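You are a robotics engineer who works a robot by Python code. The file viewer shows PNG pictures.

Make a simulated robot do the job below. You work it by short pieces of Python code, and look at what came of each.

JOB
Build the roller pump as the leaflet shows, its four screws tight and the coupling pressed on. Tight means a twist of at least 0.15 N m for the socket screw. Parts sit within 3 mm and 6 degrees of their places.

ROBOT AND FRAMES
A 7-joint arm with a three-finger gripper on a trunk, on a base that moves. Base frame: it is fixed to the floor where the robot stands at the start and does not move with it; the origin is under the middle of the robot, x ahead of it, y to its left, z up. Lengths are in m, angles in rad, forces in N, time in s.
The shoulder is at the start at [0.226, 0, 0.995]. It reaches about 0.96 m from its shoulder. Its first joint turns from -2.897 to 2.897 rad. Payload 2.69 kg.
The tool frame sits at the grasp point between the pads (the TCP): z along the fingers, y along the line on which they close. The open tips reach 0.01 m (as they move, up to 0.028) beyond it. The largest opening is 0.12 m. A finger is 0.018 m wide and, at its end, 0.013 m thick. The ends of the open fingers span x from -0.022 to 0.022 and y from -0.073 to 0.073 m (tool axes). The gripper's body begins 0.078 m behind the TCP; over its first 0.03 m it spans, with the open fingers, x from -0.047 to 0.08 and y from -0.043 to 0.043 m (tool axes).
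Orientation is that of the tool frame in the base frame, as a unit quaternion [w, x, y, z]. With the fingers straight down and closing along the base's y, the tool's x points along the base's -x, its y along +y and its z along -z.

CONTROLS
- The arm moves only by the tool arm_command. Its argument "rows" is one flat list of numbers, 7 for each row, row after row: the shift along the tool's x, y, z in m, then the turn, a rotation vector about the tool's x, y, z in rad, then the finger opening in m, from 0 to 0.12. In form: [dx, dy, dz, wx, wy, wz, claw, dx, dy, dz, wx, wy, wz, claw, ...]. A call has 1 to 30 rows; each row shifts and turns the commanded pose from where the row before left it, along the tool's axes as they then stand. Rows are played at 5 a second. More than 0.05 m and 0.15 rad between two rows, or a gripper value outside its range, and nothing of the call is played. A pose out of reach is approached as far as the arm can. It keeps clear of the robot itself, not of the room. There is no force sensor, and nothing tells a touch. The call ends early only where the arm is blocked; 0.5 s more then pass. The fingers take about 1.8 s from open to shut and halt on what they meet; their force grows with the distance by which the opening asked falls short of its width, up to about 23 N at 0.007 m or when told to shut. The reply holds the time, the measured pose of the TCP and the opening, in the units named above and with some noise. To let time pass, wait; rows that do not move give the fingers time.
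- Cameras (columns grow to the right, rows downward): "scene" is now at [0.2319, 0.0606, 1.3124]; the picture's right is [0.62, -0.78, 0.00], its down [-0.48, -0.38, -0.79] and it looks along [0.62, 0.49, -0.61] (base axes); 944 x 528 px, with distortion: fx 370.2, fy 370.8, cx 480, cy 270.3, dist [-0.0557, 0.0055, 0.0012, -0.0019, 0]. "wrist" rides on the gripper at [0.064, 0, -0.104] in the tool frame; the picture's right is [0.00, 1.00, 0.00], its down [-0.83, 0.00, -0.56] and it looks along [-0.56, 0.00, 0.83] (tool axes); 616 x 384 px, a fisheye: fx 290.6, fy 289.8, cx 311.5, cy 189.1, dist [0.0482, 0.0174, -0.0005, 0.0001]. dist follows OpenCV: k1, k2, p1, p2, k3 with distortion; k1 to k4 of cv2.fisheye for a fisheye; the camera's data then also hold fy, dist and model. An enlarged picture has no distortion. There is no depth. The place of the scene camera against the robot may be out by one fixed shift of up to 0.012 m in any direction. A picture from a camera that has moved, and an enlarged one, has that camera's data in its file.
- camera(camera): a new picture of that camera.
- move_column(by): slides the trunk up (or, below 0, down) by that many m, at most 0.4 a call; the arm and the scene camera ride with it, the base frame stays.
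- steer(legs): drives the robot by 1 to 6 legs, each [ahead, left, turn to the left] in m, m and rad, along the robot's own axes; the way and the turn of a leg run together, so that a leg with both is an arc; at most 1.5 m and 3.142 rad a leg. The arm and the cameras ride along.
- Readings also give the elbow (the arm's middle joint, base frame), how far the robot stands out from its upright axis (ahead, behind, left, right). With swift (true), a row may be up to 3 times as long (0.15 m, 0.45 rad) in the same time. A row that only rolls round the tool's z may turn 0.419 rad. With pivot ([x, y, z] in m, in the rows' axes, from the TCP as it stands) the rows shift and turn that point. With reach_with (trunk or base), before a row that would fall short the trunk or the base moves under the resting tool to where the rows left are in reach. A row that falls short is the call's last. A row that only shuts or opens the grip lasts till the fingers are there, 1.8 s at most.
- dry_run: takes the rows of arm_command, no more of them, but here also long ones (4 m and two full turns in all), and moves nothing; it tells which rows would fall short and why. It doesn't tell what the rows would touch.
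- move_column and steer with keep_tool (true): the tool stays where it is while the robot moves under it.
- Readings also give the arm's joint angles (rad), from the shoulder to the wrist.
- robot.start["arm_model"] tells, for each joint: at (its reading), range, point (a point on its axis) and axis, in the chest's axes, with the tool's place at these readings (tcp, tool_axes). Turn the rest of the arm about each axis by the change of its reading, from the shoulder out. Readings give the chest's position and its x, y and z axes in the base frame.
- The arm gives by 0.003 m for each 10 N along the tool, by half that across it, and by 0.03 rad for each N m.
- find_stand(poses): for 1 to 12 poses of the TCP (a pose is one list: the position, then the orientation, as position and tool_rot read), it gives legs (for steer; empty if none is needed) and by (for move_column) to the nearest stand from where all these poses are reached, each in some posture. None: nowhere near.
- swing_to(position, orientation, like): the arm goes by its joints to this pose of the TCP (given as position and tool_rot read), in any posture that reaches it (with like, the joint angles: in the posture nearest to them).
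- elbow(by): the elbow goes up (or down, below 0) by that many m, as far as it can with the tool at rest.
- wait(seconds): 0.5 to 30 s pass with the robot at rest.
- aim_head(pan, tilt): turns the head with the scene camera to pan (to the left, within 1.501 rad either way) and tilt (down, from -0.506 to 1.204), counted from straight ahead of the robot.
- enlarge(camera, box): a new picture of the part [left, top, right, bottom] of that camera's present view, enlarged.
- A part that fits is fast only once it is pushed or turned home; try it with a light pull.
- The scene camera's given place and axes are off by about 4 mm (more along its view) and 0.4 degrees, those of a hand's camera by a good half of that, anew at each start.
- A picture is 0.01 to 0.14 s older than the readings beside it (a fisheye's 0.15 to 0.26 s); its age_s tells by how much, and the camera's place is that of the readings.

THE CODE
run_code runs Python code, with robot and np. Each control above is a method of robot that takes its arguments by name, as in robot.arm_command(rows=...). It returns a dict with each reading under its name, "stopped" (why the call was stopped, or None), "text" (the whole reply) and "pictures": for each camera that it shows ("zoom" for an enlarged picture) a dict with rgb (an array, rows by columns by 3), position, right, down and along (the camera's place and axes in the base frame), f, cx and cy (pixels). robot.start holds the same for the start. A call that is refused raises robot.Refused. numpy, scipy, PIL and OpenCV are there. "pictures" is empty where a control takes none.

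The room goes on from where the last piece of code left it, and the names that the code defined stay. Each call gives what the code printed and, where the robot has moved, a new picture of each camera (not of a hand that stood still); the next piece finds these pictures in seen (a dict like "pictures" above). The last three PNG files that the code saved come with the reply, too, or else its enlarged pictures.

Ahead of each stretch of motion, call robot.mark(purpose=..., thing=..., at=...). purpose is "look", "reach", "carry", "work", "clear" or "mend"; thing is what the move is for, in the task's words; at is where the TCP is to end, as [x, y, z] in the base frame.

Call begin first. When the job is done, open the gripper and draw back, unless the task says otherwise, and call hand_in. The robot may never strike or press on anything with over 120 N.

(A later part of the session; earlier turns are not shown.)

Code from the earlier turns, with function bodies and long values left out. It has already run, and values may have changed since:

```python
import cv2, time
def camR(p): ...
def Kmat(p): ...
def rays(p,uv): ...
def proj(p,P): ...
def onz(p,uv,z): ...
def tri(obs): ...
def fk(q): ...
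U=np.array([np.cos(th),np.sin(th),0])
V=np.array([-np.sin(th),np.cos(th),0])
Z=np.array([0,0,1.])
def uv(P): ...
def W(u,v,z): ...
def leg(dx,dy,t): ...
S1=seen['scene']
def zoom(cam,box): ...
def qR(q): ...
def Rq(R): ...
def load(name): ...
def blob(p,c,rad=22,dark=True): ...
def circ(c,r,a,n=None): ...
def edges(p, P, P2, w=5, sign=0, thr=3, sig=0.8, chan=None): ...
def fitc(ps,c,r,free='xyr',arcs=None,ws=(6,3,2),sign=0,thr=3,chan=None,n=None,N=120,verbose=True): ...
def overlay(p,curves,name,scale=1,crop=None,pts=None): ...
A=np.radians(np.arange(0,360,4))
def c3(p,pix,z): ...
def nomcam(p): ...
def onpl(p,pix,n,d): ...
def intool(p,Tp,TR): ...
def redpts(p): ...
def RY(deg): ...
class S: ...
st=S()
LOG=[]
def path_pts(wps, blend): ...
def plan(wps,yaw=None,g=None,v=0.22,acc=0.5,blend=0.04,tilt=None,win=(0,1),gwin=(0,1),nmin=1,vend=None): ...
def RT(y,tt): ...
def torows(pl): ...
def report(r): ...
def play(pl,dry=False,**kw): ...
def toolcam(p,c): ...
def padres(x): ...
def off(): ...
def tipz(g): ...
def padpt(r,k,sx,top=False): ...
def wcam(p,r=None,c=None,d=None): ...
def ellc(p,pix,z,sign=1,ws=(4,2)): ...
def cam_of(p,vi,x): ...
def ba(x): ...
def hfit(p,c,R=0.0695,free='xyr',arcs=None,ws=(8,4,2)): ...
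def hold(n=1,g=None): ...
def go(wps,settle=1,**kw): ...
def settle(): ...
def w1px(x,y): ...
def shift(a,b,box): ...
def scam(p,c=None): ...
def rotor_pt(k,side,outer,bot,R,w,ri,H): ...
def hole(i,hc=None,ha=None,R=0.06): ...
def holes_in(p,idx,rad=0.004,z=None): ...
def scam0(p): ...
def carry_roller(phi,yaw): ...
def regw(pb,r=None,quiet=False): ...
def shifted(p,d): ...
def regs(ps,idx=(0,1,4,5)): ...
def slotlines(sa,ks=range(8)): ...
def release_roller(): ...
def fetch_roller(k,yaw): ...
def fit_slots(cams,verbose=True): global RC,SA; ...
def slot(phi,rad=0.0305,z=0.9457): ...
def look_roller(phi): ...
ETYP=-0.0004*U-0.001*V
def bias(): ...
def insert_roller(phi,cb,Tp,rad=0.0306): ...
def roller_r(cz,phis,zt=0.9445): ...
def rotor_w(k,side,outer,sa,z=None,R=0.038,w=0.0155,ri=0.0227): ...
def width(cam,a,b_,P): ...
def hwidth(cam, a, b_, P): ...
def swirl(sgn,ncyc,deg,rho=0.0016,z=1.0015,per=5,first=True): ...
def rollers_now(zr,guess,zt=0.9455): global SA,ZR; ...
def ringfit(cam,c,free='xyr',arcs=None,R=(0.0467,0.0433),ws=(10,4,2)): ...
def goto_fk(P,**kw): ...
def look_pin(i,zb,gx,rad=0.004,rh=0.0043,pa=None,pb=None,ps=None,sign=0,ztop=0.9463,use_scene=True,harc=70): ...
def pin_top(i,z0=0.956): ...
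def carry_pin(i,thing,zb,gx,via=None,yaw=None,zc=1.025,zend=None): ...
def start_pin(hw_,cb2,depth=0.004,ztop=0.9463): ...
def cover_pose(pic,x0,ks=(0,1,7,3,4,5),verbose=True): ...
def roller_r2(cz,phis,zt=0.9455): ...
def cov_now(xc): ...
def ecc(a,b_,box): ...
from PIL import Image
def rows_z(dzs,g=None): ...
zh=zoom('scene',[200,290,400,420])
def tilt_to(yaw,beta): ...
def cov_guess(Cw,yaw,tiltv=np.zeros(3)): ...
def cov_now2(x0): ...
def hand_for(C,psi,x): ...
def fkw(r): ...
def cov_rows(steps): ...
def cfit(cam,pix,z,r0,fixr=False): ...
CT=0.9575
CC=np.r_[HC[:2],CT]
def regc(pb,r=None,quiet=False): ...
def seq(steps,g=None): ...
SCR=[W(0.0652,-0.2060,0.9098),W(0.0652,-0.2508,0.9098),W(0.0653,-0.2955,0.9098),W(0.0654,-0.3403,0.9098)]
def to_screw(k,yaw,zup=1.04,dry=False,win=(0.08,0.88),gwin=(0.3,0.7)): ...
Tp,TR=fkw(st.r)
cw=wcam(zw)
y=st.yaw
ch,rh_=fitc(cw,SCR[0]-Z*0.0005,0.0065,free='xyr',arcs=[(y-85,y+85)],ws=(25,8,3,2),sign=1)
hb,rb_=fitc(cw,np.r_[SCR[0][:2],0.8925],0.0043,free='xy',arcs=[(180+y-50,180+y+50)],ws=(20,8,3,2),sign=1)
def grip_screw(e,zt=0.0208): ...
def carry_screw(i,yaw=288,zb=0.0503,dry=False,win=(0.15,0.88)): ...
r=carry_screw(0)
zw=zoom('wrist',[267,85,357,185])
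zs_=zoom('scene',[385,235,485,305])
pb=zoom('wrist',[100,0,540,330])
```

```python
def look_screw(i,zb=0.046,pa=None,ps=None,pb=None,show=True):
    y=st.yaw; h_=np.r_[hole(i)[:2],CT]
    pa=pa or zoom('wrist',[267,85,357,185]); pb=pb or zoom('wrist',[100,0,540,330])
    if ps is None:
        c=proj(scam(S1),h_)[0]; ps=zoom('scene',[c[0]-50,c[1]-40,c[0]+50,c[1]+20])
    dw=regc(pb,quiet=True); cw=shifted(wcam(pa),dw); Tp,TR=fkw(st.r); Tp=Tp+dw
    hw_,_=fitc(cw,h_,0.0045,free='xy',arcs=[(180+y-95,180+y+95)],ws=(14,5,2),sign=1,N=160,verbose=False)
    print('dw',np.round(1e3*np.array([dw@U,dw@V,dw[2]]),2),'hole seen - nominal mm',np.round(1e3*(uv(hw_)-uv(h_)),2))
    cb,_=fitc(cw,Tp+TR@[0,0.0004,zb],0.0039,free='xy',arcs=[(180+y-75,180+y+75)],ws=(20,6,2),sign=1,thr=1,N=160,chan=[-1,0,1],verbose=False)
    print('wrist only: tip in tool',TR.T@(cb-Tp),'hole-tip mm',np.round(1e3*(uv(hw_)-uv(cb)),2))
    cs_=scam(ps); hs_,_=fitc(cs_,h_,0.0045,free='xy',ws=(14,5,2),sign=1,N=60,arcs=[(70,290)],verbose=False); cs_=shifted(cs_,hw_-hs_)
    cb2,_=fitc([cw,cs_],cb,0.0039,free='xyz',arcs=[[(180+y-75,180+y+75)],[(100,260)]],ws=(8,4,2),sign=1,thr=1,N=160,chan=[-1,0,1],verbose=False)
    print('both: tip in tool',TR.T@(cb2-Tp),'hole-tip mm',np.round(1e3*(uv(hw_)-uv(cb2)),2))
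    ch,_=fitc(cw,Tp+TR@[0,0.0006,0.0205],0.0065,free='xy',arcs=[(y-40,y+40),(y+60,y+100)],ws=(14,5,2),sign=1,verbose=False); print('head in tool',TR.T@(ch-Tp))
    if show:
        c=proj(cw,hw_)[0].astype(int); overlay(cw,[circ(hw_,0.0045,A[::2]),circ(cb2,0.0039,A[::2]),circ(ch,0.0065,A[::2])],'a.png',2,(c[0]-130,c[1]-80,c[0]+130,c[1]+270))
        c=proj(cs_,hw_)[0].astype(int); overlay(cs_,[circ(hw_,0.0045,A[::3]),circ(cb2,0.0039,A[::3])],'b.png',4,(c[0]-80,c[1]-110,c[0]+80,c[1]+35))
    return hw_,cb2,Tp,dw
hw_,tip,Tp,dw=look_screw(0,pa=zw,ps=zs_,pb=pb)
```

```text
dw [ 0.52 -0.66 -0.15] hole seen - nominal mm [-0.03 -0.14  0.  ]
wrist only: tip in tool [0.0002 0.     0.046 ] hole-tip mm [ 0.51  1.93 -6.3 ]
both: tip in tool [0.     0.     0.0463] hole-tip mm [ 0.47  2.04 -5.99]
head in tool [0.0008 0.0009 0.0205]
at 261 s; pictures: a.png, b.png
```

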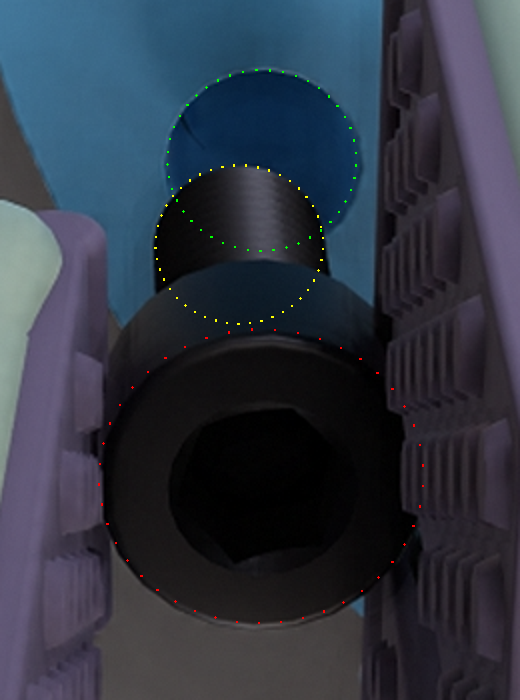

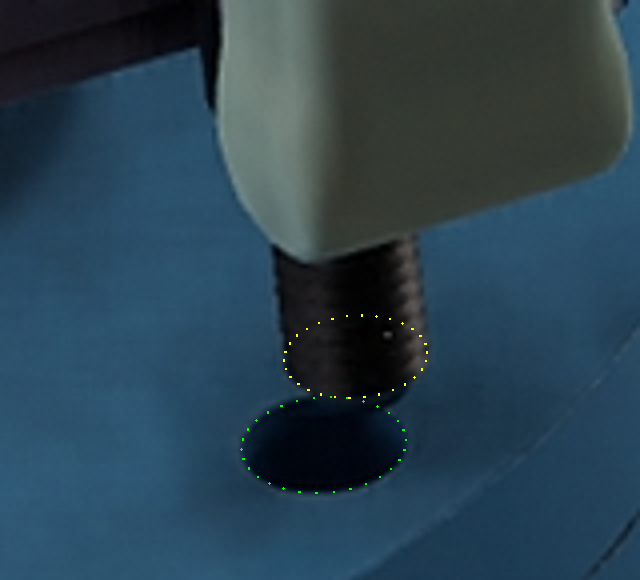

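```python
def tip_err(tt,tgt,dw):
    Tp,TR=fkw(st.r); return tgt-(Tp+dw+TR@tt)
tt=np.array([-0.0001,0.0,0.0470])
e=tip_err(tt,hw_,dw); print(np.round(1e3*np.array([e@U,e@V,e[2]]),2))
r=play(seq([(e@U*800,e@V*800,-1.0),(0,0,-2.0),(0,0,0)]))
e=tip_err(tt,hw_,dw); print(np.round(1e3*np.array([e@U,e@V,e[2]]),2))
assert np.hypot(e@U,e@V)<0.0016
dz=-e[2]*1e3+11.2+1.0
r=play(seq([(e@U*900,e@V*900,-1.0),(0,0,-2),(0,0,-2.5),(0,0,-3.5),(0,0,-(dz-9)*0.6),(0,0,-(dz-9)*0.4),(0,0,0),(0,0,0)]))
e=tip_err(tt,hw_,dw); print(np.round(1e3*np.array([e@U,e@V,e[2]]),2),'pitch',st.r['chest axes'][0][2])
zw=zoom('wrist',[267,85,357,185]); Image.fromarray((255*(zw['rgb']/255.)**0.7).astype(np.uint8)).save('a.png')
zs_=zoom('scene',[385,235,485,305]); Image.fromarray(zs_['rgb']).save('c.png')
```

```text
[ 0.48  2.18 -5.3 ]
t 261.5 cmd [0.3473 0.0235 1.0068] yaw 288.0 | fk-cmd mm [-0.4 -1.4  0.9] read-cmd [-0.1 -0.4 -1.2] rot mrad [ 4.4 -3.4  4.6] grip 0.0118
   q [-0.719, 2.061, 1.436, 1.485, 1.093, 1.731, -2.73] elbow [0.0875 0.2644 1.1698] chest [0.2505, 0.3056, 0.9953] 
[-1.06 -0.71 -3.07]
t 263.2 cmd [0.3464 0.0229 0.9915] yaw 288.0 | fk-cmd mm [-1.2 -2.3  1.7] read-cmd [-1.9 -1.7  0.6] rot mrad [ 2.4 -4.5  3.3] grip 0.0118
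   q [-0.728, 2.046, 1.447, 1.52, 1.103, 1.703, -2.744] elbow [0.0894 0.2696 1.1652] chest [0.2504, 0.3055, 0.9953] 
[ 0.66  0.87 11.43] pitch 0.0001
at 263 s; pictures: scene, wrist, a.png, c.png
```

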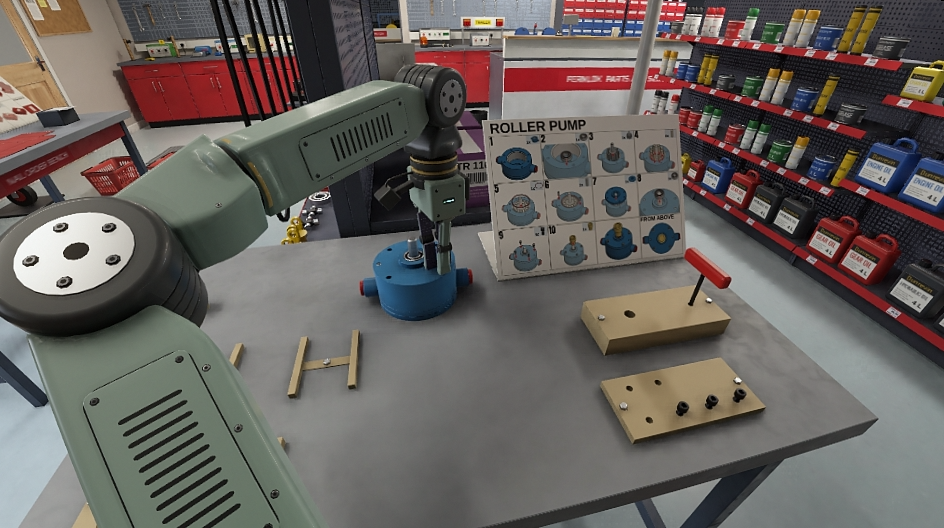

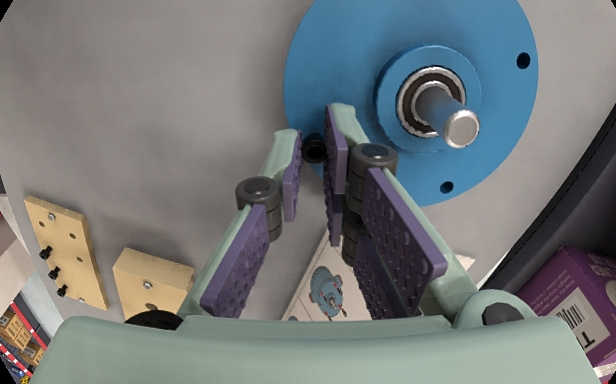

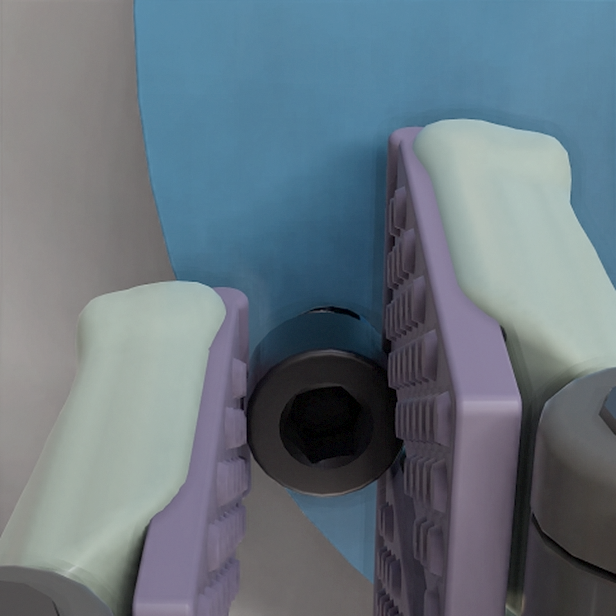

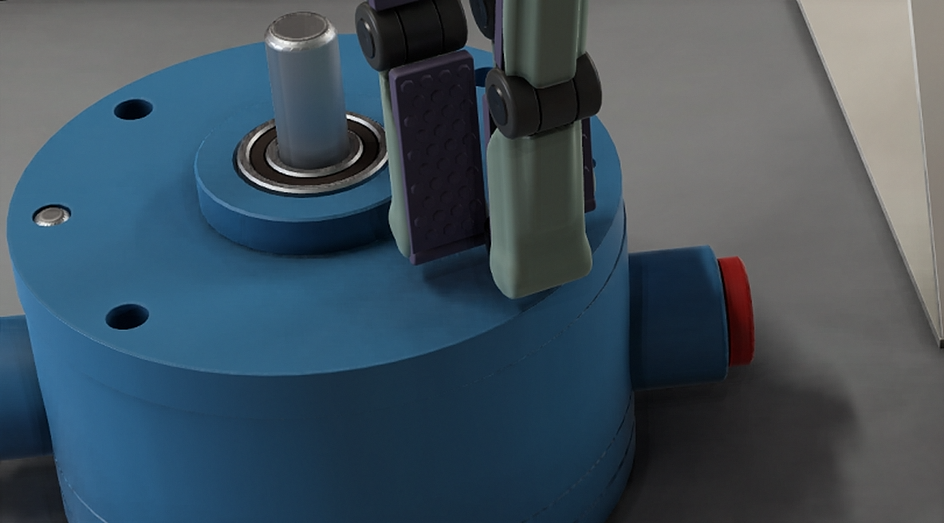

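```python
r=play(seq([(0.4,0.5,-1.0),(0,0,-1.0),(0,0,-1.0),(0,0,0),(0,0,0)]))
e=tip_err(tt,hw_,dw); print(np.round(1e3*np.array([e@U,e@V,e[2]]),2),'pitch',st.r['chest axes'][0][2])
def head_now(z0=0.0205,show='a.png'):
    zw=zoom('wrist',[267,85,357,185]); y=st.yaw; Tp,TR=fkw(st.r); cw=wcam(zw)
    ch,_=fitc(cw,Tp+TR@[0.0005,0.0006,z0],0.0065,free='xy',arcs=[(y-40,y+40),(y+60,y+100)],ws=(14,5,2),sign=1,verbose=False); print('head in tool',TR.T@(ch-Tp))
    Image.fromarray((255*(zw['rgb']/255.)**0.55).astype(np.uint8)).save(show); return zw
zw=head_now()
```

```text
t 264.3 cmd [0.3468 0.0234 0.9885] yaw 288.0 | fk-cmd mm [-0.6 -3.   2. ] read-cmd [ 0.2 -1.8  2.2] rot mrad [ 4.2 -2.8  1.9] grip 0.0112
   q [-0.724, 2.042, 1.452, 1.518, 1.107, 1.702, -2.742] elbow [0.0912 0.2683 1.1622] chest [0.2503, 0.3054, 0.9953] 
[-0.3   1.03 14.09] pitch 0.0003
head in tool [0.0007 0.0008 0.0205]
at 264 s; pictures: scene, wrist, a.png
```

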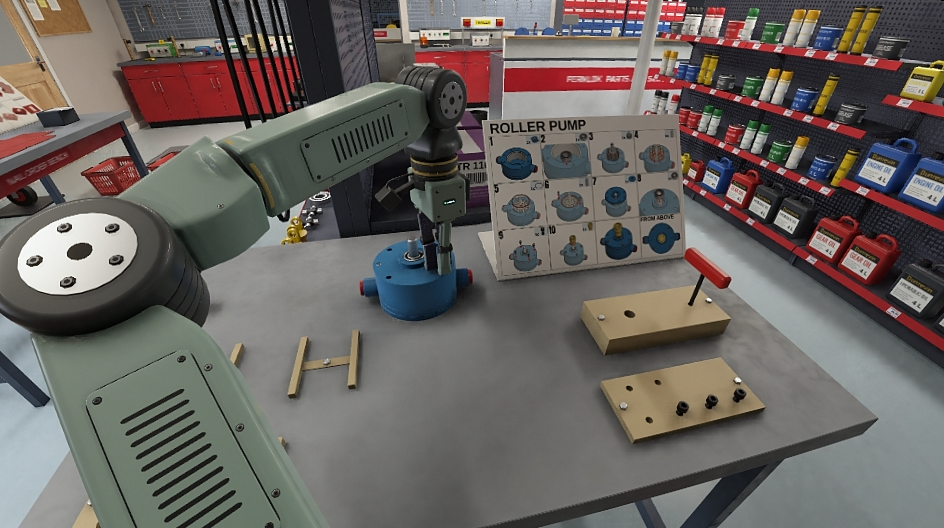

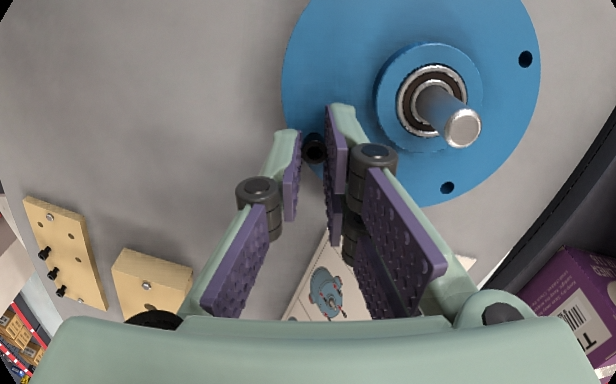

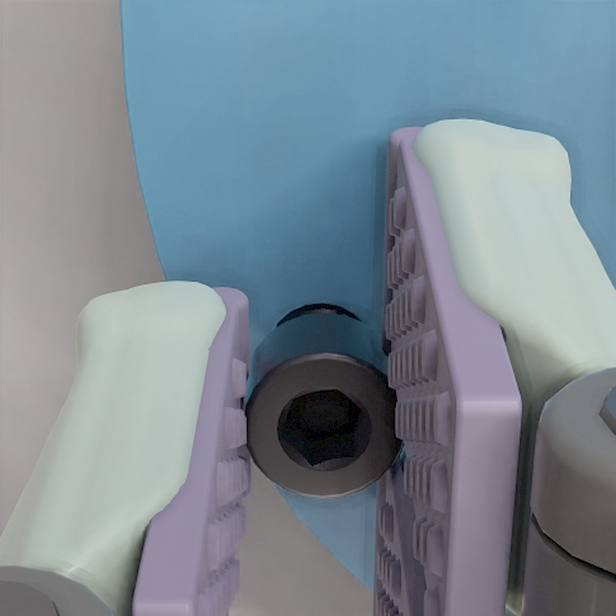

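```python
def where(show=False):
    pb=zoom('wrist',[100,0,540,330]) ; d=regc(pb,quiet=True); Tp,TR=fkw(st.r)
    print('dw',np.round(1e3*np.array([d@U,d@V,d[2]]),2),'TCP above cover mm %.2f'%(1e3*(Tp[2]+d[2]-CT))); return d,Tp+d,TR
d,Tq,TR=where(); print('hole in tool',TR.T@(hw_-Tq))
zs_=zoom('scene',[410,250,470,290]); Image.fromarray(zs_['rgb']).save('c.png')
```

```text
dw [ 0.19 -0.93 -0.08] TCP above cover mm 32.97
hole in tool [0.0012 0.0005 0.033 ]
at 264 s; pictures: c.png
```

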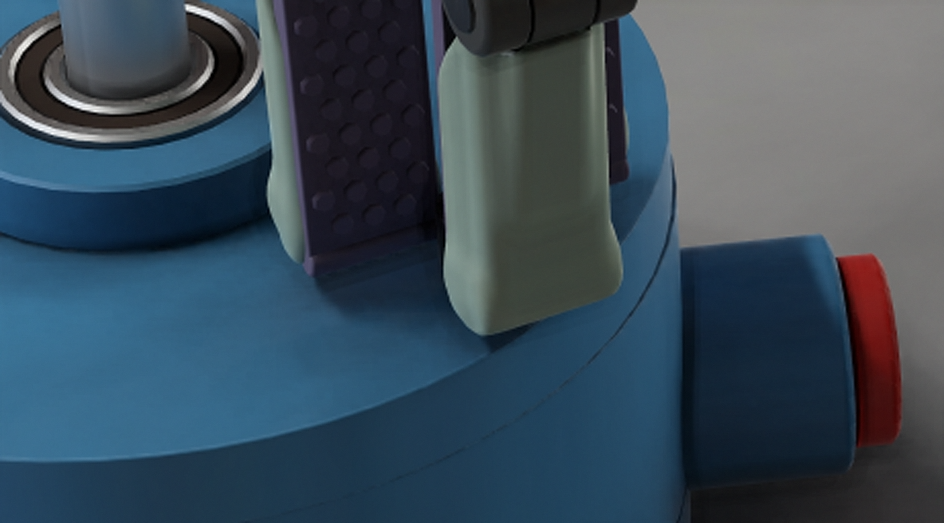

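```python
def roll(deg,piv=(0.0004,0.0007,0.0),g=None,step=0.41,pre=(),post=(),dz=0.0):
    """turn about a vertical axis through the tool point piv; deg<0 is clockwise from above"""
    a=np.radians(deg); n=int(np.ceil(abs(a)/step+0.8)) if abs(a)>step else 1
    w=np.ones(n)
    if n>2: w[0]=w[-1]=0.6
    w=w/w.sum()*a; g=st.g if g is None else g; piv=np.array(piv,float)
    rows=[[0,0,0,0,0,0,float(x)] for x in pre]+[[0,0,dz*x/a,0,0,float(-x),float(g)] for x in w]+[[0,0,0,0,0,0,float(x)] for x in post]
    r=robot.arm_command(rows=[float(v) for v in sum(rows,[])],pivot=[float(v) for v in piv])
    Pw=st.p+st.R@piv+st.R[:,2]*dz; st.yaw+=deg; st.R=RT(st.yaw,st.tilt); st.p=Pw-st.R@piv; st.g=rows[-1][6]; st.r=r
    LOG.append((st.p.copy(),st.R.copy(),{k:v for k,v in r.items() if k!='pictures'}))
    report(r); print('   pitch',r['chest axes'][0][2],[l for l in r['text'].split('\n') if 'allow' in l])
    if r['stopped']: print(r['text'])
    return r
print(st.tilt)
robot.mark(purpose='work',thing='screw',at=[float(x) for x in st.p])
r=roll(-318,post=(0.003,0.003))
d,Tq,TR=where(); print('hole in tool',TR.T@(hw_-Tq)); zw=head_now()
zs_=zoom('scene',[410,250,470,290]); Image.fromarray(zs_['rgb']).save('c.png')
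```

```text
[0. 0. 0.]
t 267.8 cmd [0.3473 0.0232 0.9885] yaw -30.0 | fk-cmd mm [-0.5 -3.   1.1] read-cmd [ 0.6 -2.8  0.2] rot mrad [-3.6 -4.3  2.9] grip 0.0112
   q [-0.684, 1.852, 1.264, 1.52, 1.293, 1.874, 2.737] elbow [0.1152 0.2706 1.1043] chest [0.2505, 0.3054, 0.9956] 
   pitch 0.0001 ["joints allow a turn about the tool's z of: [0.175, -5.76]"]
dw [-0.37  0.16 -0.42] TCP above cover mm 31.73
hole in tool [0.0004 0.0006 0.0317]
head in tool [0.0003 0.0008 0.0205]
at 268 s; pictures: scene, wrist, a.png, c.png
```

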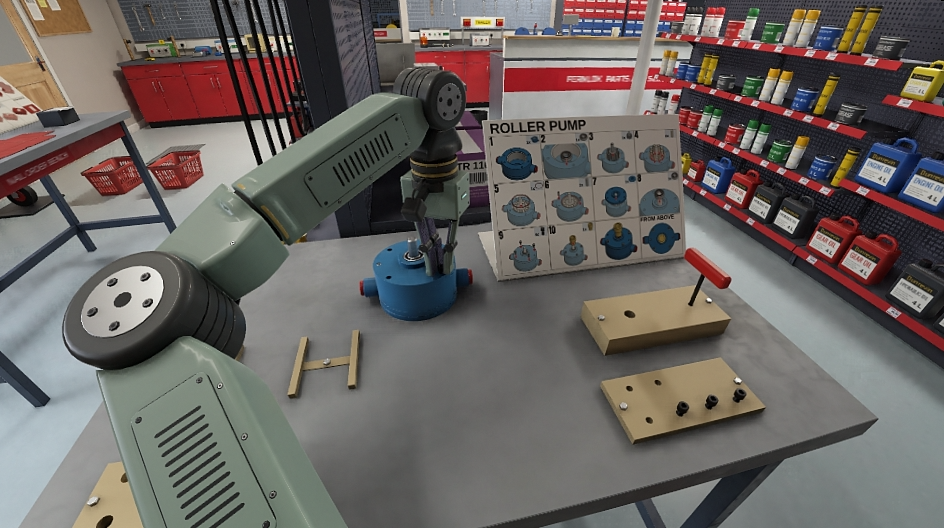

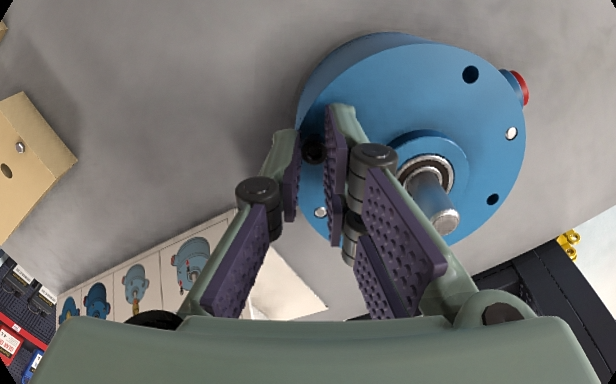

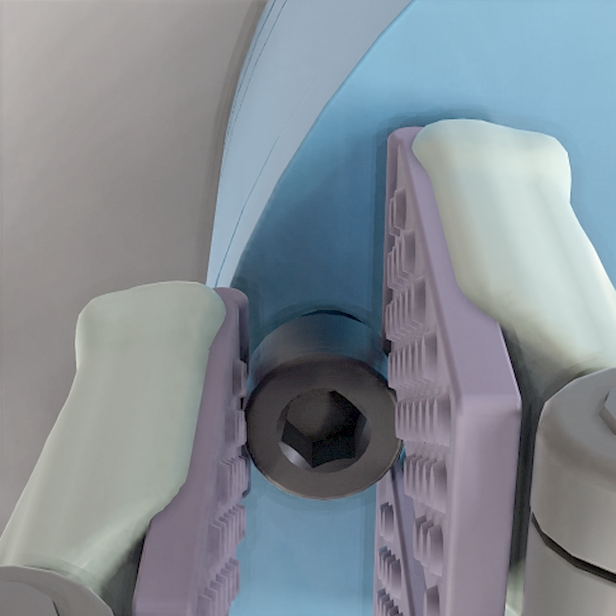

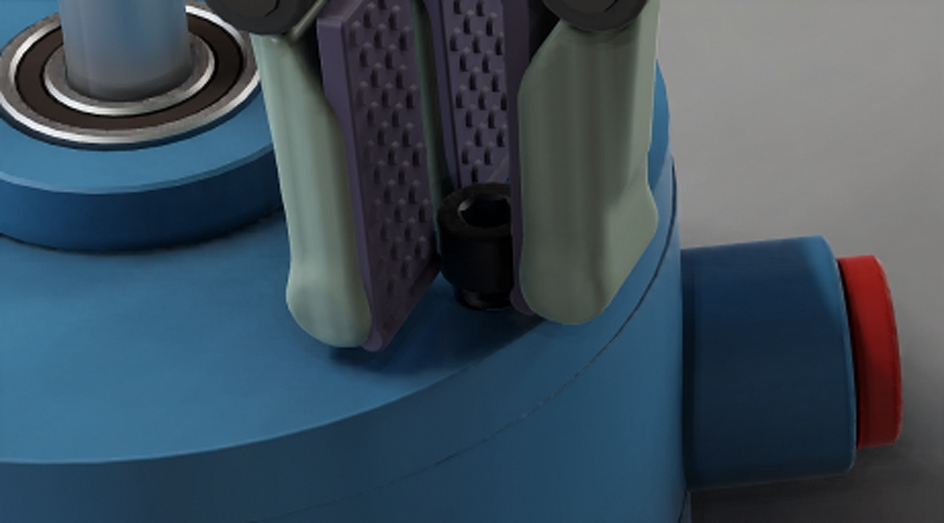

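```python
r=roll(318,g=0.0175,pre=(0.0175,),post=(0.0175,0.0175),dz=0.0)
d,Tq,TR=where(); print('hole in tool',TR.T@(hw_-Tq)); zw=head_now()
zs_=zoom('scene',[410,250,470,290]); Image.fromarray(zs_['rgb']).save('c.png')
```

```text
t 271.9 cmd [0.3468 0.0234 0.9885] yaw 288.0 | fk-cmd mm [-0.6 -2.8 -0.2] read-cmd [ 0.7 -1.4 -0.9] rot mrad [ 1.  -0.5  2.1] grip 0.0174
   q [-0.723, 2.014, 1.428, 1.522, 1.131, 1.721, -2.754] elbow [0.0947 0.2688 1.1538] chest [0.2505, 0.3055, 0.9951] 
   pitch -0.0001 ["joints allow a turn about the tool's z of: [5.76, -0.175]"]
dw [-0.09 -0.29 -0.45] TCP above cover mm 30.34
hole in tool [0.0003 0.0006 0.0303]
head in tool [0.0014 0.001  0.0205]
at 272 s; pictures: scene, wrist, a.png, c.png
```

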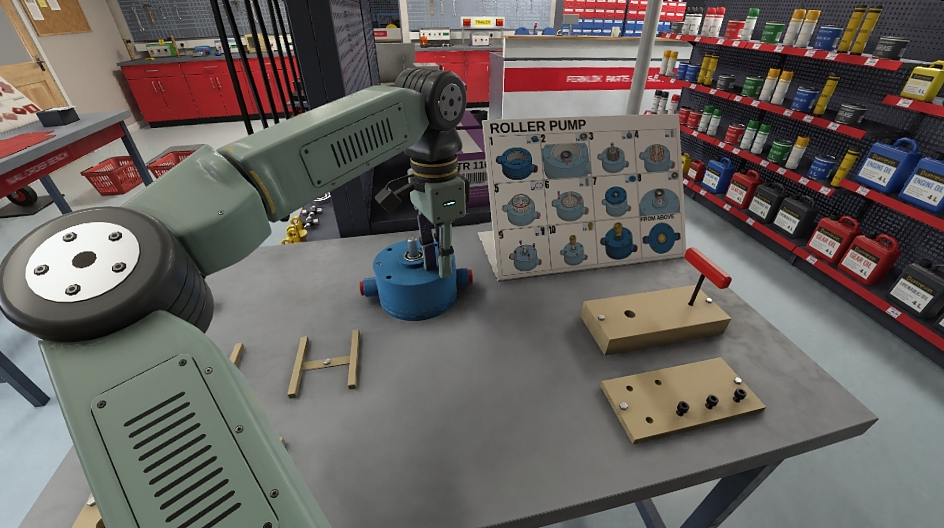

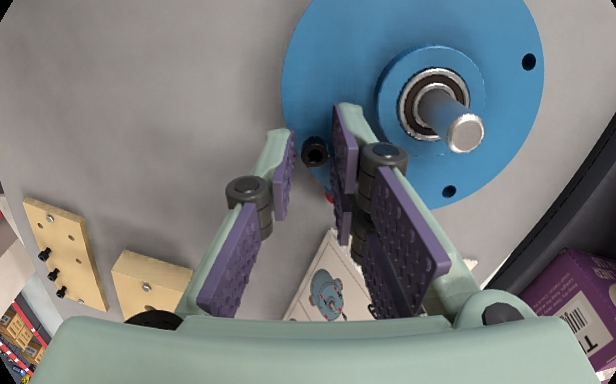

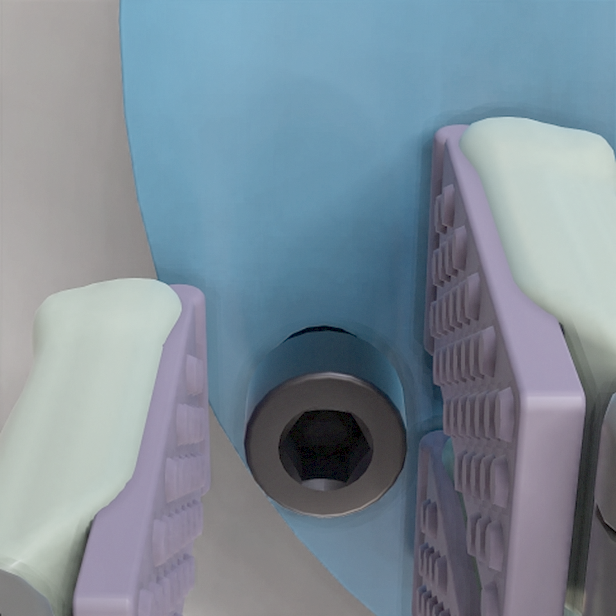

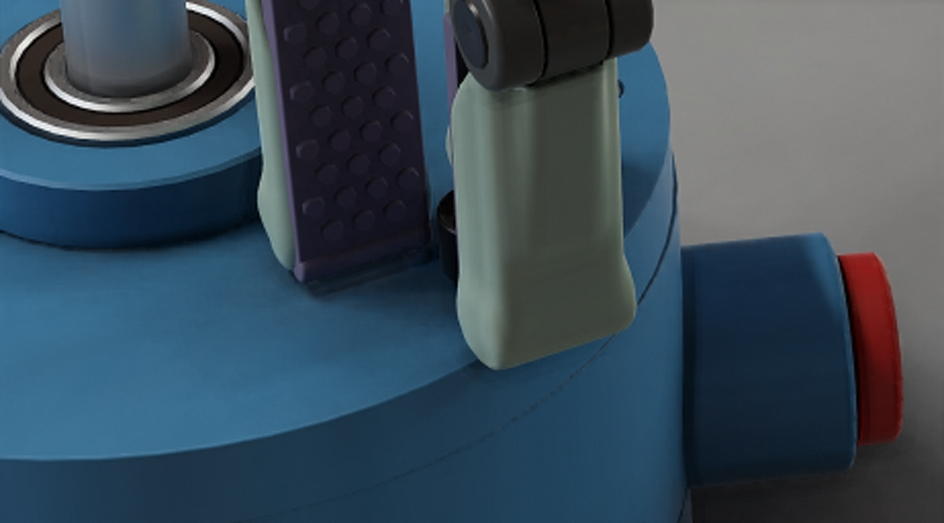

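```python
def fwd(deg=-318): return roll(deg,g=0.003,pre=(0.003,))
def back(deg=318): return roll(deg,g=0.0175,pre=(0.0175,))
def head_h(i,show=True,guess=0.010):
    """height of the head's underside above the cover, from the wrist and scene pictures"""
    y=st.yaw; h_=np.r_[hole(i)[:2],CT]
    pb=zoom('wrist',[100,0,540,330]); d=regc(pb,quiet=True); Tp,TR=fkw(st.r)
    zw=zoom('wrist',[267,85,357,185]); cw=shifted(wcam(zw),d)
    print('TCP above cover %.2f'%(1e3*(Tp[2]+d[2]-CT)),'hole in tool',TR.T@(h_-Tp-d))
    ch,_=fitc(cw,h_+Z*guess,0.0065,free='z',arcs=[(y-45,y+45)],ws=(20,6,2),sign=1,verbose=False); print('head top edge above cover (wrist) %.2f'%(1e3*(ch[2]-CT)))
    Image.fromarray((255*(zw['rgb']/255.)**0.55).astype(np.uint8)).save('a.png')
    c=proj(scam(S1),h_)[0]; ps=zoom('scene',[c[0]-30,c[1]-25,c[0]+30,c[1]+15]); Image.fromarray((255*(ps['rgb']/255.)**0.7).astype(np.uint8)).save('c.png')
    return ch[2]-CT
fwd(); back(); r=fwd()
head_h(0)
```

```text
t 276.0 cmd [0.3473 0.0232 0.9885] yaw -30.0 | fk-cmd mm [-0.5 -3.1 -0.5] read-cmd [ 0.5 -2.7 -2.8] rot mrad [-3.3 -1.8 -1.4] grip 0.0115
   q [-0.682, 1.843, 1.258, 1.522, 1.3, 1.881, 2.738] elbow [0.1167 0.2737 1.1039] chest [0.2496, 0.3047, 0.9945] 
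   pitch -0.0003 ["joints allow a turn about the tool's z of: [0.175, -5.76]"]
t 279.9 cmd [0.3468 0.0234 0.9885] yaw 288.0 | fk-cmd mm [-0.8 -2.4 -0.6] read-cmd [-0.4  0.  -2.4] rot mrad [ 0.9 -0.9  8.7] grip 0.0177
   q [-0.731, 2.059, 1.473, 1.524, 1.086, 1.679, -2.74] elbow [0.088  0.2676 1.1678] chest [0.2494, 0.3047, 0.9945] 
   pitch -0.0001 ["joints allow a turn about the tool's z of: [5.76, -0.175]"]
t 284.0 cmd [0.3473 0.0232 0.9885] yaw -30.0 | fk-cmd mm [-0.5 -3.5 -1. ] read-cmd [-0.9 -2.8 -3.3] rot mrad [-2.4 -5.4 -5.9] grip 0.0115
   q [-0.691, 1.866, 1.281, 1.527, 1.279, 1.855, 2.747] elbow [0.1143 0.2751 1.1094] chest [0.2497, 0.3046, 0.9943] 
   pitch -0.0005 ["joints allow a turn about the tool's z of: [0.175, -5.76]"]
TCP above cover 28.02 hole in tool [-0.0012  0.0003  0.028 ]
head top edge above cover (wrist) 6.63
at 284 s; pictures: scene, wrist, a.png, c.png
```

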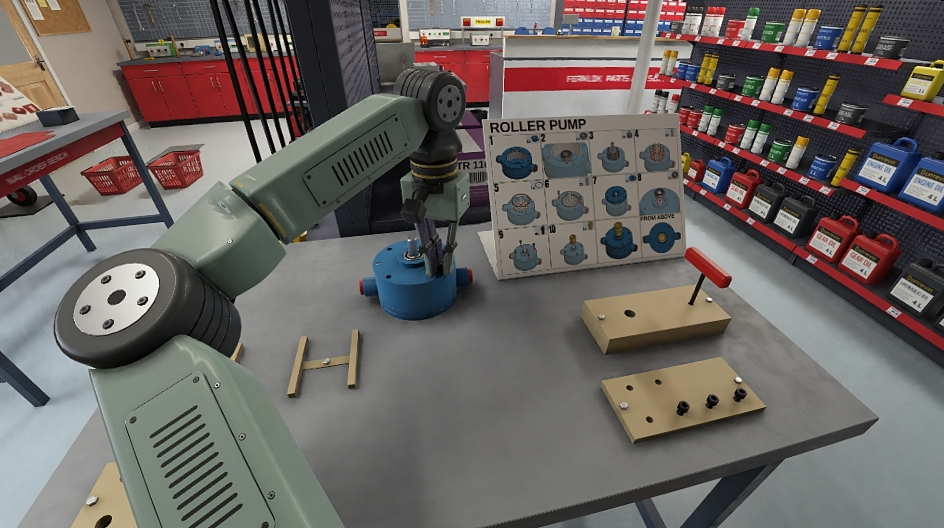

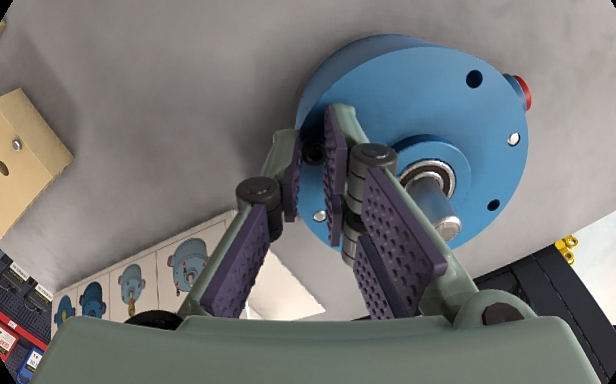

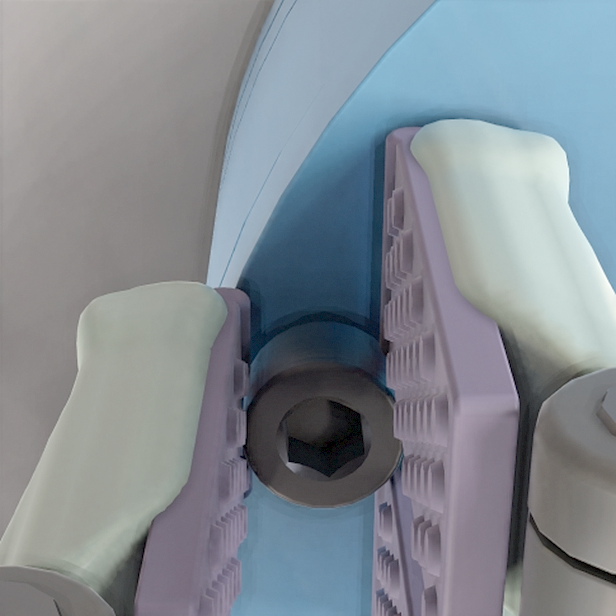

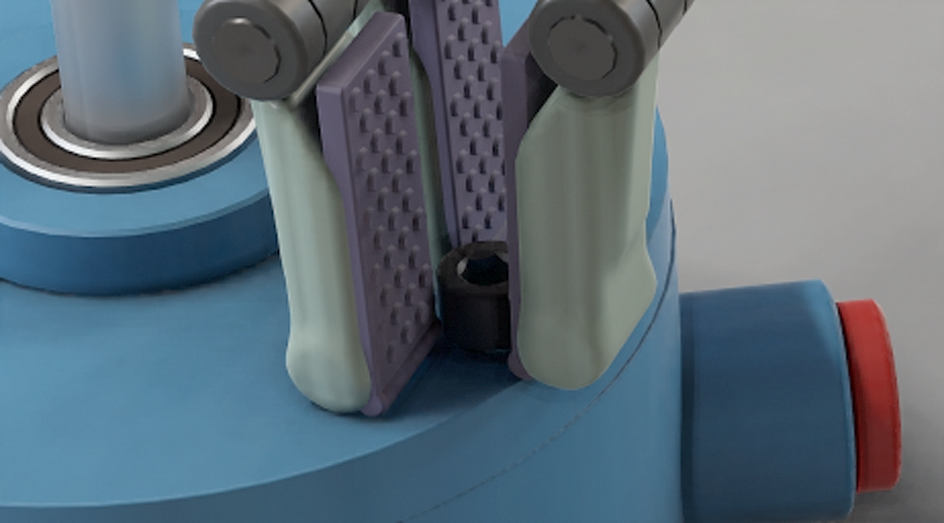

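```python
def scene_reg():
    ps=zoom('scene',[360,225,470,305]); s_=scam(ps); offs=[]
    h,_=fitc(s_,CC+Z*0.011,0.0154,free='xy',ws=(10,4,2),sign=1,arcs=[(100,260)],verbose=False)
    return (CC+Z*0.011)-h
def gap_scene(i,guess=0.0015,name='c.png'):
    h_=np.r_[hole(i)[:2],CT]; c=proj(scam(S1),h_)[0]; ps=zoom('scene',[c[0]-22,c[1]-18,c[0]+22,c[1]+8]); d=scene_reg(); s_=shifted(scam(ps),d)
    s_['rgb']=(255*(ps['rgb']/255.)**0.6).astype(np.uint8)
    print('scene reg',np.round(1e3*np.array([d@U,d@V]),2))
    overlay(s_,[circ(h_,0.0065,A[::3]),circ(h_+Z*0.008,0.0065,A[::3])],name,1.3)
    return s_,h_
s_,h_=gap_scene(0)
print('px per mm',proj(s_,h_)[0]-proj(s_,h_+Z*0.001)[0])
```

```text
scene reg [-0.99 -0.29]
px per mm [0.4885 6.7365]
at 284 s; pictures: c.png
```

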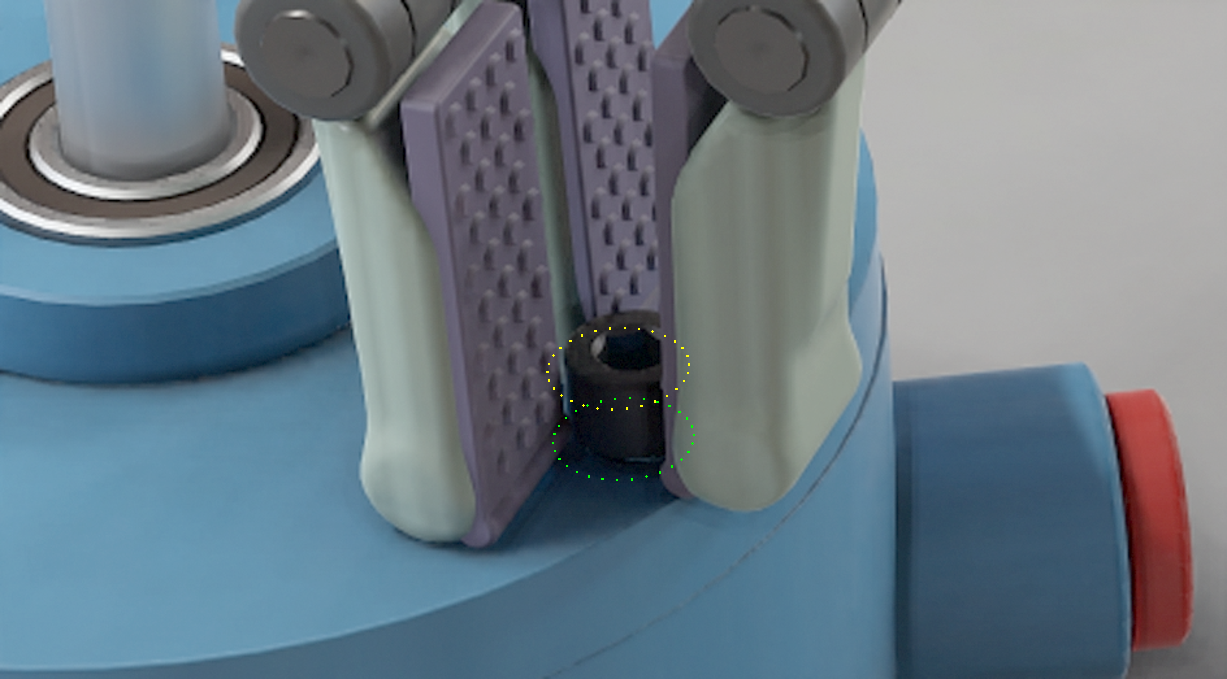

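```python
ps=zoom('scene',[360,225,470,305]); s_=scam(ps)
hs=holes_in(s_,(3,5),rad=0.0045,z=CT)
for i in hs: print(i,np.round(1e3*(uv(hs[i][1])-uv(np.r_[hole(i)[:2],CT])),2),hs[i][2])
hb,_=fitc(s_,CC+Z*0.011,0.0154,free='xy',ws=(10,4,2),sign=1,arcs=[(80,200)])
hr,_=fitc(s_,CC,0.07,free='xy',ws=(8,4,2),sign=0,arcs=[(20,110),(130,200)])
overlay(s_,[circ(hb,0.0154,A[::2]),circ(hr,0.07,A)]+[circ(hs[i][1],0.0045,A[::4]) for i in hs],'c.png',1.3)
zh2=zoom('scene',[200,290,400,420]); sh2=scam(zh2)
a=cv2.cvtColor(zh['rgb'],cv2.COLOR_RGB2GRAY)[140:440,420:740].astype(np.float32); b_=cv2.cvtColor(zh2['rgb'],cv2.COLOR_RGB2GRAY)[140:440,420:740].astype(np.float32)
print('H rest shift px',cv2.phaseCorrelate(a,b_),'px per mm',proj(sh2,W(0.25,0.2,0.885))[0]-proj(sh2,W(0.25,0.201,0.885))[0],proj(sh2,W(0.25,0.2,0.885))[0]-proj(sh2,W(0.251,0.2,0.885))[0])
print(st.r['chest axes'],st.r['robot x, y, heading'])
```

```text
3 [ 1.59 -0.7   0.  ] 0.004587235143127715
5 [ 1.63 -0.48  0.  ] 0.004586768399767904
uvz [0.3916 0.0629 0.9685] r 0.01540 n 36 med 0.20 inl 0.78
uvz [0.3916 0.0616 0.9575] r 0.07000 n 52 med 0.20 inl 0.98
H rest shift px ((-2.1523021198659364, -3.0852108720973206), 0.7348559624354044) px per mm [ 2.7687 -0.4222] [-0.3099  2.0384]
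[[0.948, 0.3182, -0.0005], [-0.3182, 0.948, 0.0003], [0.0005, -0.0002, 1.0]] [0.1323, 0.2649, 0.325]
at 284 s; pictures: c.png
```

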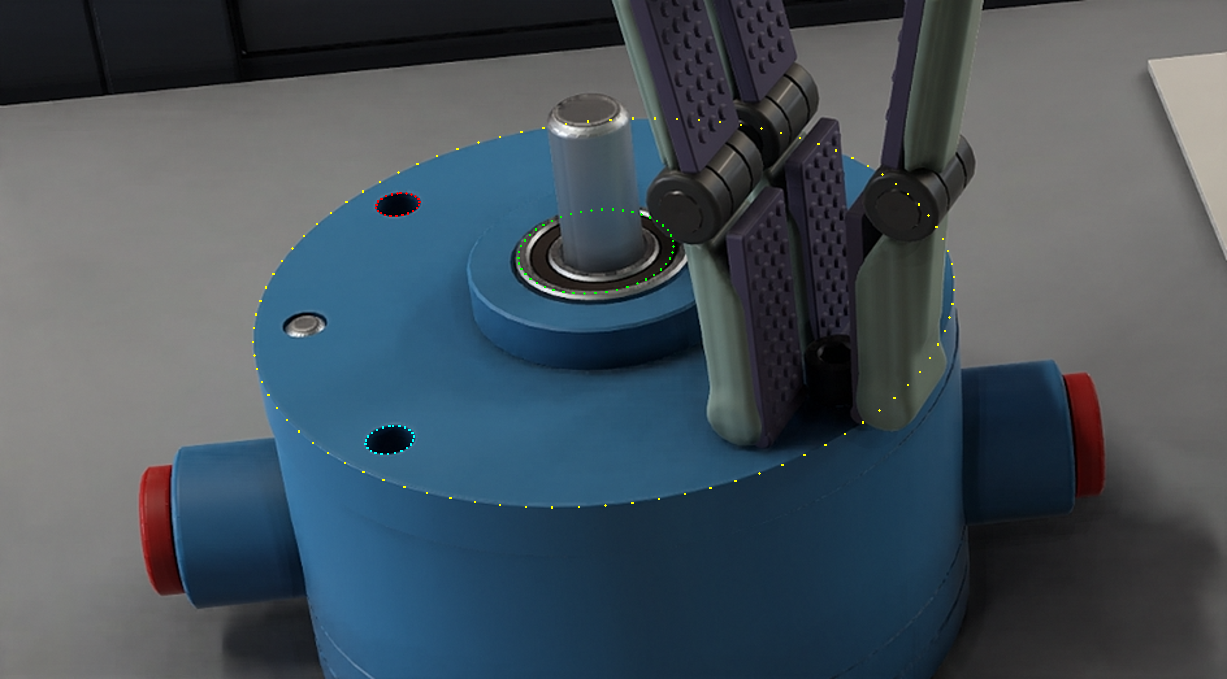

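```python
def scene_reg():
    ps=zoom('scene',[360,225,470,305]); s_=scam(ps)
    h,_=fitc(s_,CC,0.07,free='xy',ws=(10,4,2),sign=0,arcs=[(20,110),(130,200)],verbose=False); return CC-h
def roll(deg,piv=(0.0003,0.0007,0.0),g=None,step=0.41,pre=(),post=(),sh=(0,0,0),quiet=False):
    """turn about a vertical axis through the tool point piv; deg<0 is clockwise from above; sh: world shift made in the first pre row"""
    a=np.radians(deg); n=int(np.ceil(abs(a)/step+0.8)) if abs(a)>step else 1
    w=np.ones(n)
    if n>2: w[0]=w[-1]=0.6
    w=w/w.sum()*a; g=st.g if g is None else g; piv=np.array(piv,float); sh=np.array(sh,float)
    rows=[[0,0,0,0,0,0,float(x)] for x in pre]
    if np.any(sh): rows[-1][:3]=list(st.R.T@sh)
    rows+=[[0,0,0,0,0,float(-x),float(g)] for x in w]+[[0,0,0,0,0,0,float(x)] for x in post]
    r=robot.arm_command(rows=[float(v) for v in sum(rows,[])],pivot=[float(v) for v in piv])
    Pw=st.p+st.R@piv+sh; st.yaw+=deg; st.R=RT(st.yaw,st.tilt); st.p=Pw-st.R@piv; st.g=rows[-1][6]; st.r=r
    LOG.append((st.p.copy(),st.R.copy(),{k:v for k,v in r.items() if k!='pictures'}))
    report(r); print('   pitch',r['chest axes'][0][2],[l for l in r['text'].split('\n') if 'allow' in l])
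    if r['stopped']: print(r['text']); raise RuntimeError('stopped')
    return r
roll(318,g=0.0175,pre=(0.0175,0.0175),sh=Z*0.001); r=roll(-318,g=0.003,pre=(0.003,),post=(0.003,0.003))
head_h(0); s_,h_=gap_scene(0)
```

```text
t 288.0 cmd [0.3468 0.0234 0.9895] yaw 288.0 | fk-cmd mm [-0.6 -1.6 -0.6] read-cmd [ 0.3 -1.  -1.7] rot mrad [-0.1 -1.3  7.7] grip 0.0179
   q [-0.73, 2.042, 1.454, 1.522, 1.103, 1.696, -2.745] elbow [0.0915 0.2702 1.1641] chest [0.2493, 0.3048, 0.995] 
   pitch -0.0001 ["joints allow a turn about the tool's z of: [5.76, -0.175]"]
t 292.2 cmd [0.3473 0.0232 0.9895] yaw -30.0 | fk-cmd mm [-1.  -3.4 -1.3] read-cmd [-0.1 -1.9 -1.5] rot mrad [ 1.1 -1.2 -1.2] grip 0.0114
   q [-0.684, 1.857, 1.272, 1.522, 1.288, 1.871, 2.74] elbow [0.113  0.2747 1.1056] chest [0.2499, 0.3055, 0.996] 
   pitch -0.0002 ["joints allow a turn about the tool's z of: [0.175, -5.76]"]
TCP above cover 30.78 hole in tool [0.0007 0.0009 0.0308]
head top edge above cover (wrist) 9.13
scene reg [-0.19  1.04]
at 292 s; pictures: scene, wrist, a.png, c.png
```

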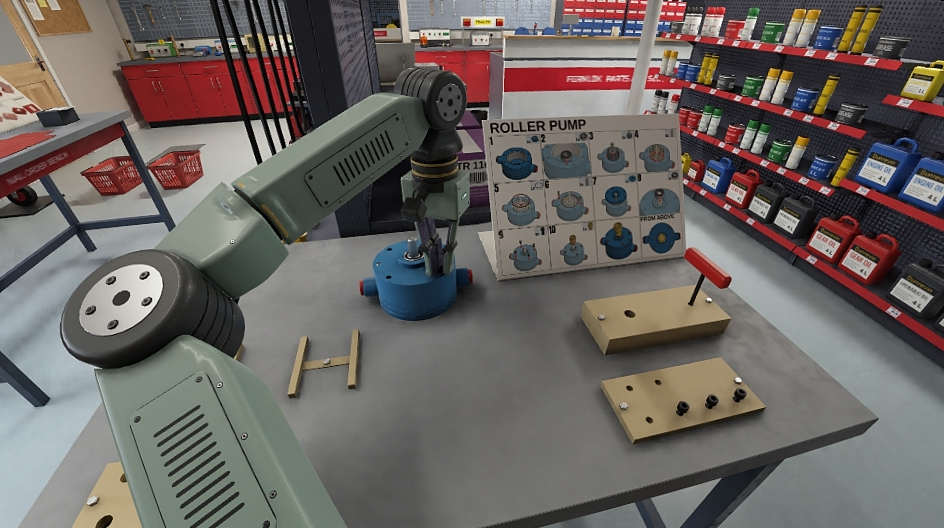

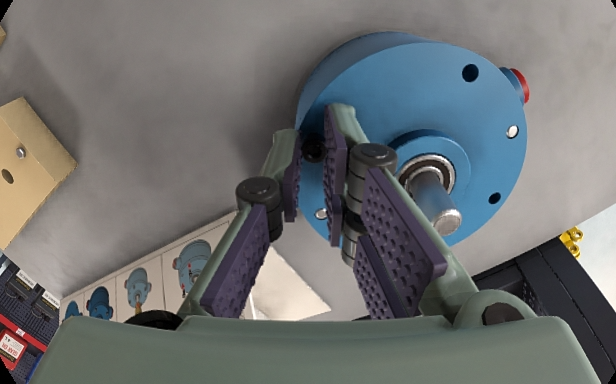

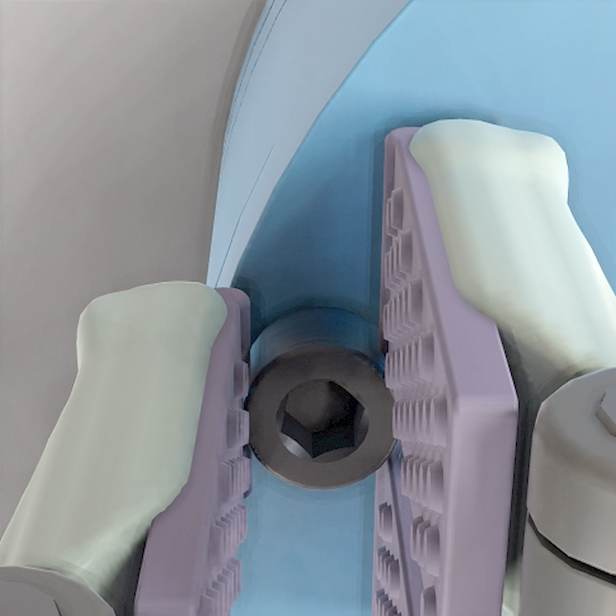

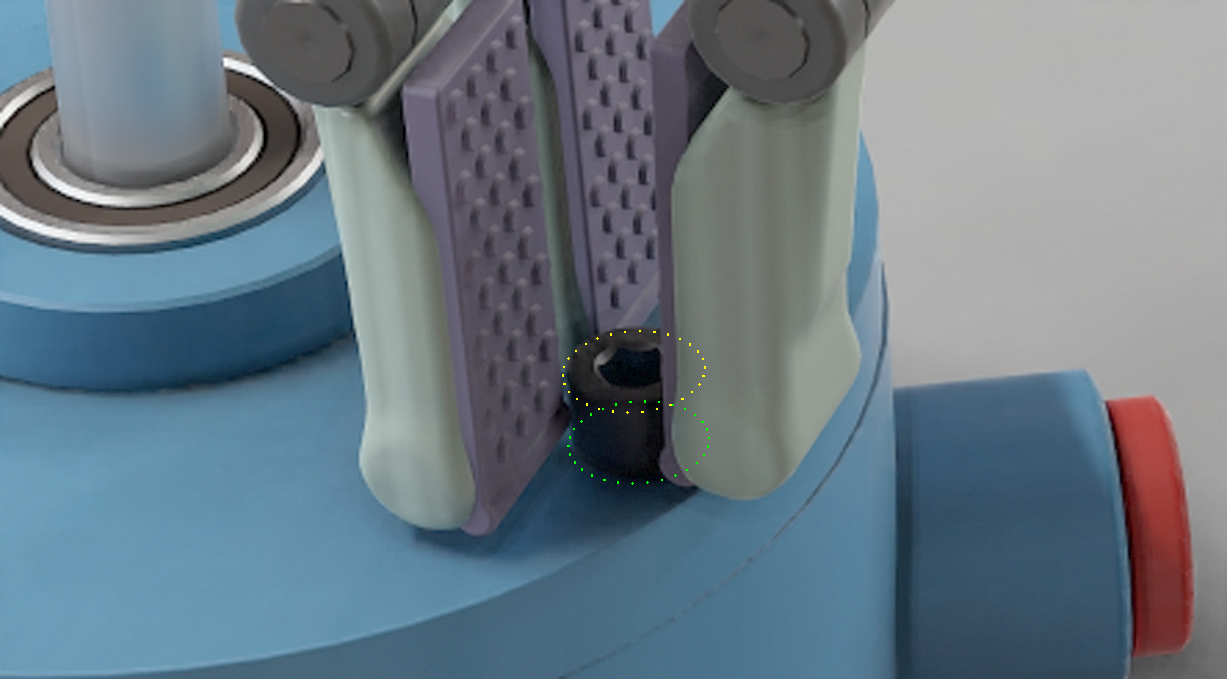

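```python
def release_screw():
    robot.mark(purpose='clear',thing='screw',at=[float(x) for x in st.p+Z*0.05])
    return play(hold(1,0.0185))
def look_board(k,show='a.png'):
    zw=zoom('wrist',[272,105,352,185]); Tp,TR=fkw(st.r); cw=wcam(zw); y=st.yaw
    ch,rh_=fitc(cw,SCR[k]+U*0.0007+V*0.0004-Z*0.0005,0.00646,free='xy',arcs=[(y-85,y+85)],ws=(25,8,3,2),sign=1); e=TR.T@(ch-Tp); print('head in tool',e)
    overlay(cw,[circ(ch,rh_,A),circ(ch-Z*0.007,rh_,A)],show,1.0); return e
SCR=[s+U*0.0 for s in SCR]
release_screw()
r=to_screw(1,125,win=(0.12,0.92))
e=look_board(1)
```

```text
t 292.8 cmd [0.3473 0.0232 0.9895] yaw -30.0 | fk-cmd mm [-0.8 -1.5  0.3] read-cmd [-0.1 -0.7 -0.6] rot mrad [ 0.3 -0.6  1.6] grip 0.0184
   q [-0.686, 1.859, 1.271, 1.518, 1.286, 1.873, 2.742] elbow [0.113  0.2747 1.1056] chest [0.2498, 0.3057, 0.996] 
t 298.1 cmd [ 0.0662 -0.2494  0.9333] yaw 125.0 | fk-cmd mm [ 0.  -1.9 -0.7] read-cmd [ 1.6 -0.3 -2.8] rot mrad [ 2.4 -3.8  1.4] grip 0.026
   q [-0.147, 1.955, 1.332, 2.011, 1.126, 1.613, -0.963] elbow [0.1604 0.0991 1.137 ] chest [0.2492, 0.3053, 0.9948] 
uvz [ 0.0655 -0.2515  0.9093] r 0.00646 n 56 med 0.19 inl 0.98
head in tool [-0.0002  0.0008  0.0233]
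at 298 s; pictures: scene, wrist, a.png
```

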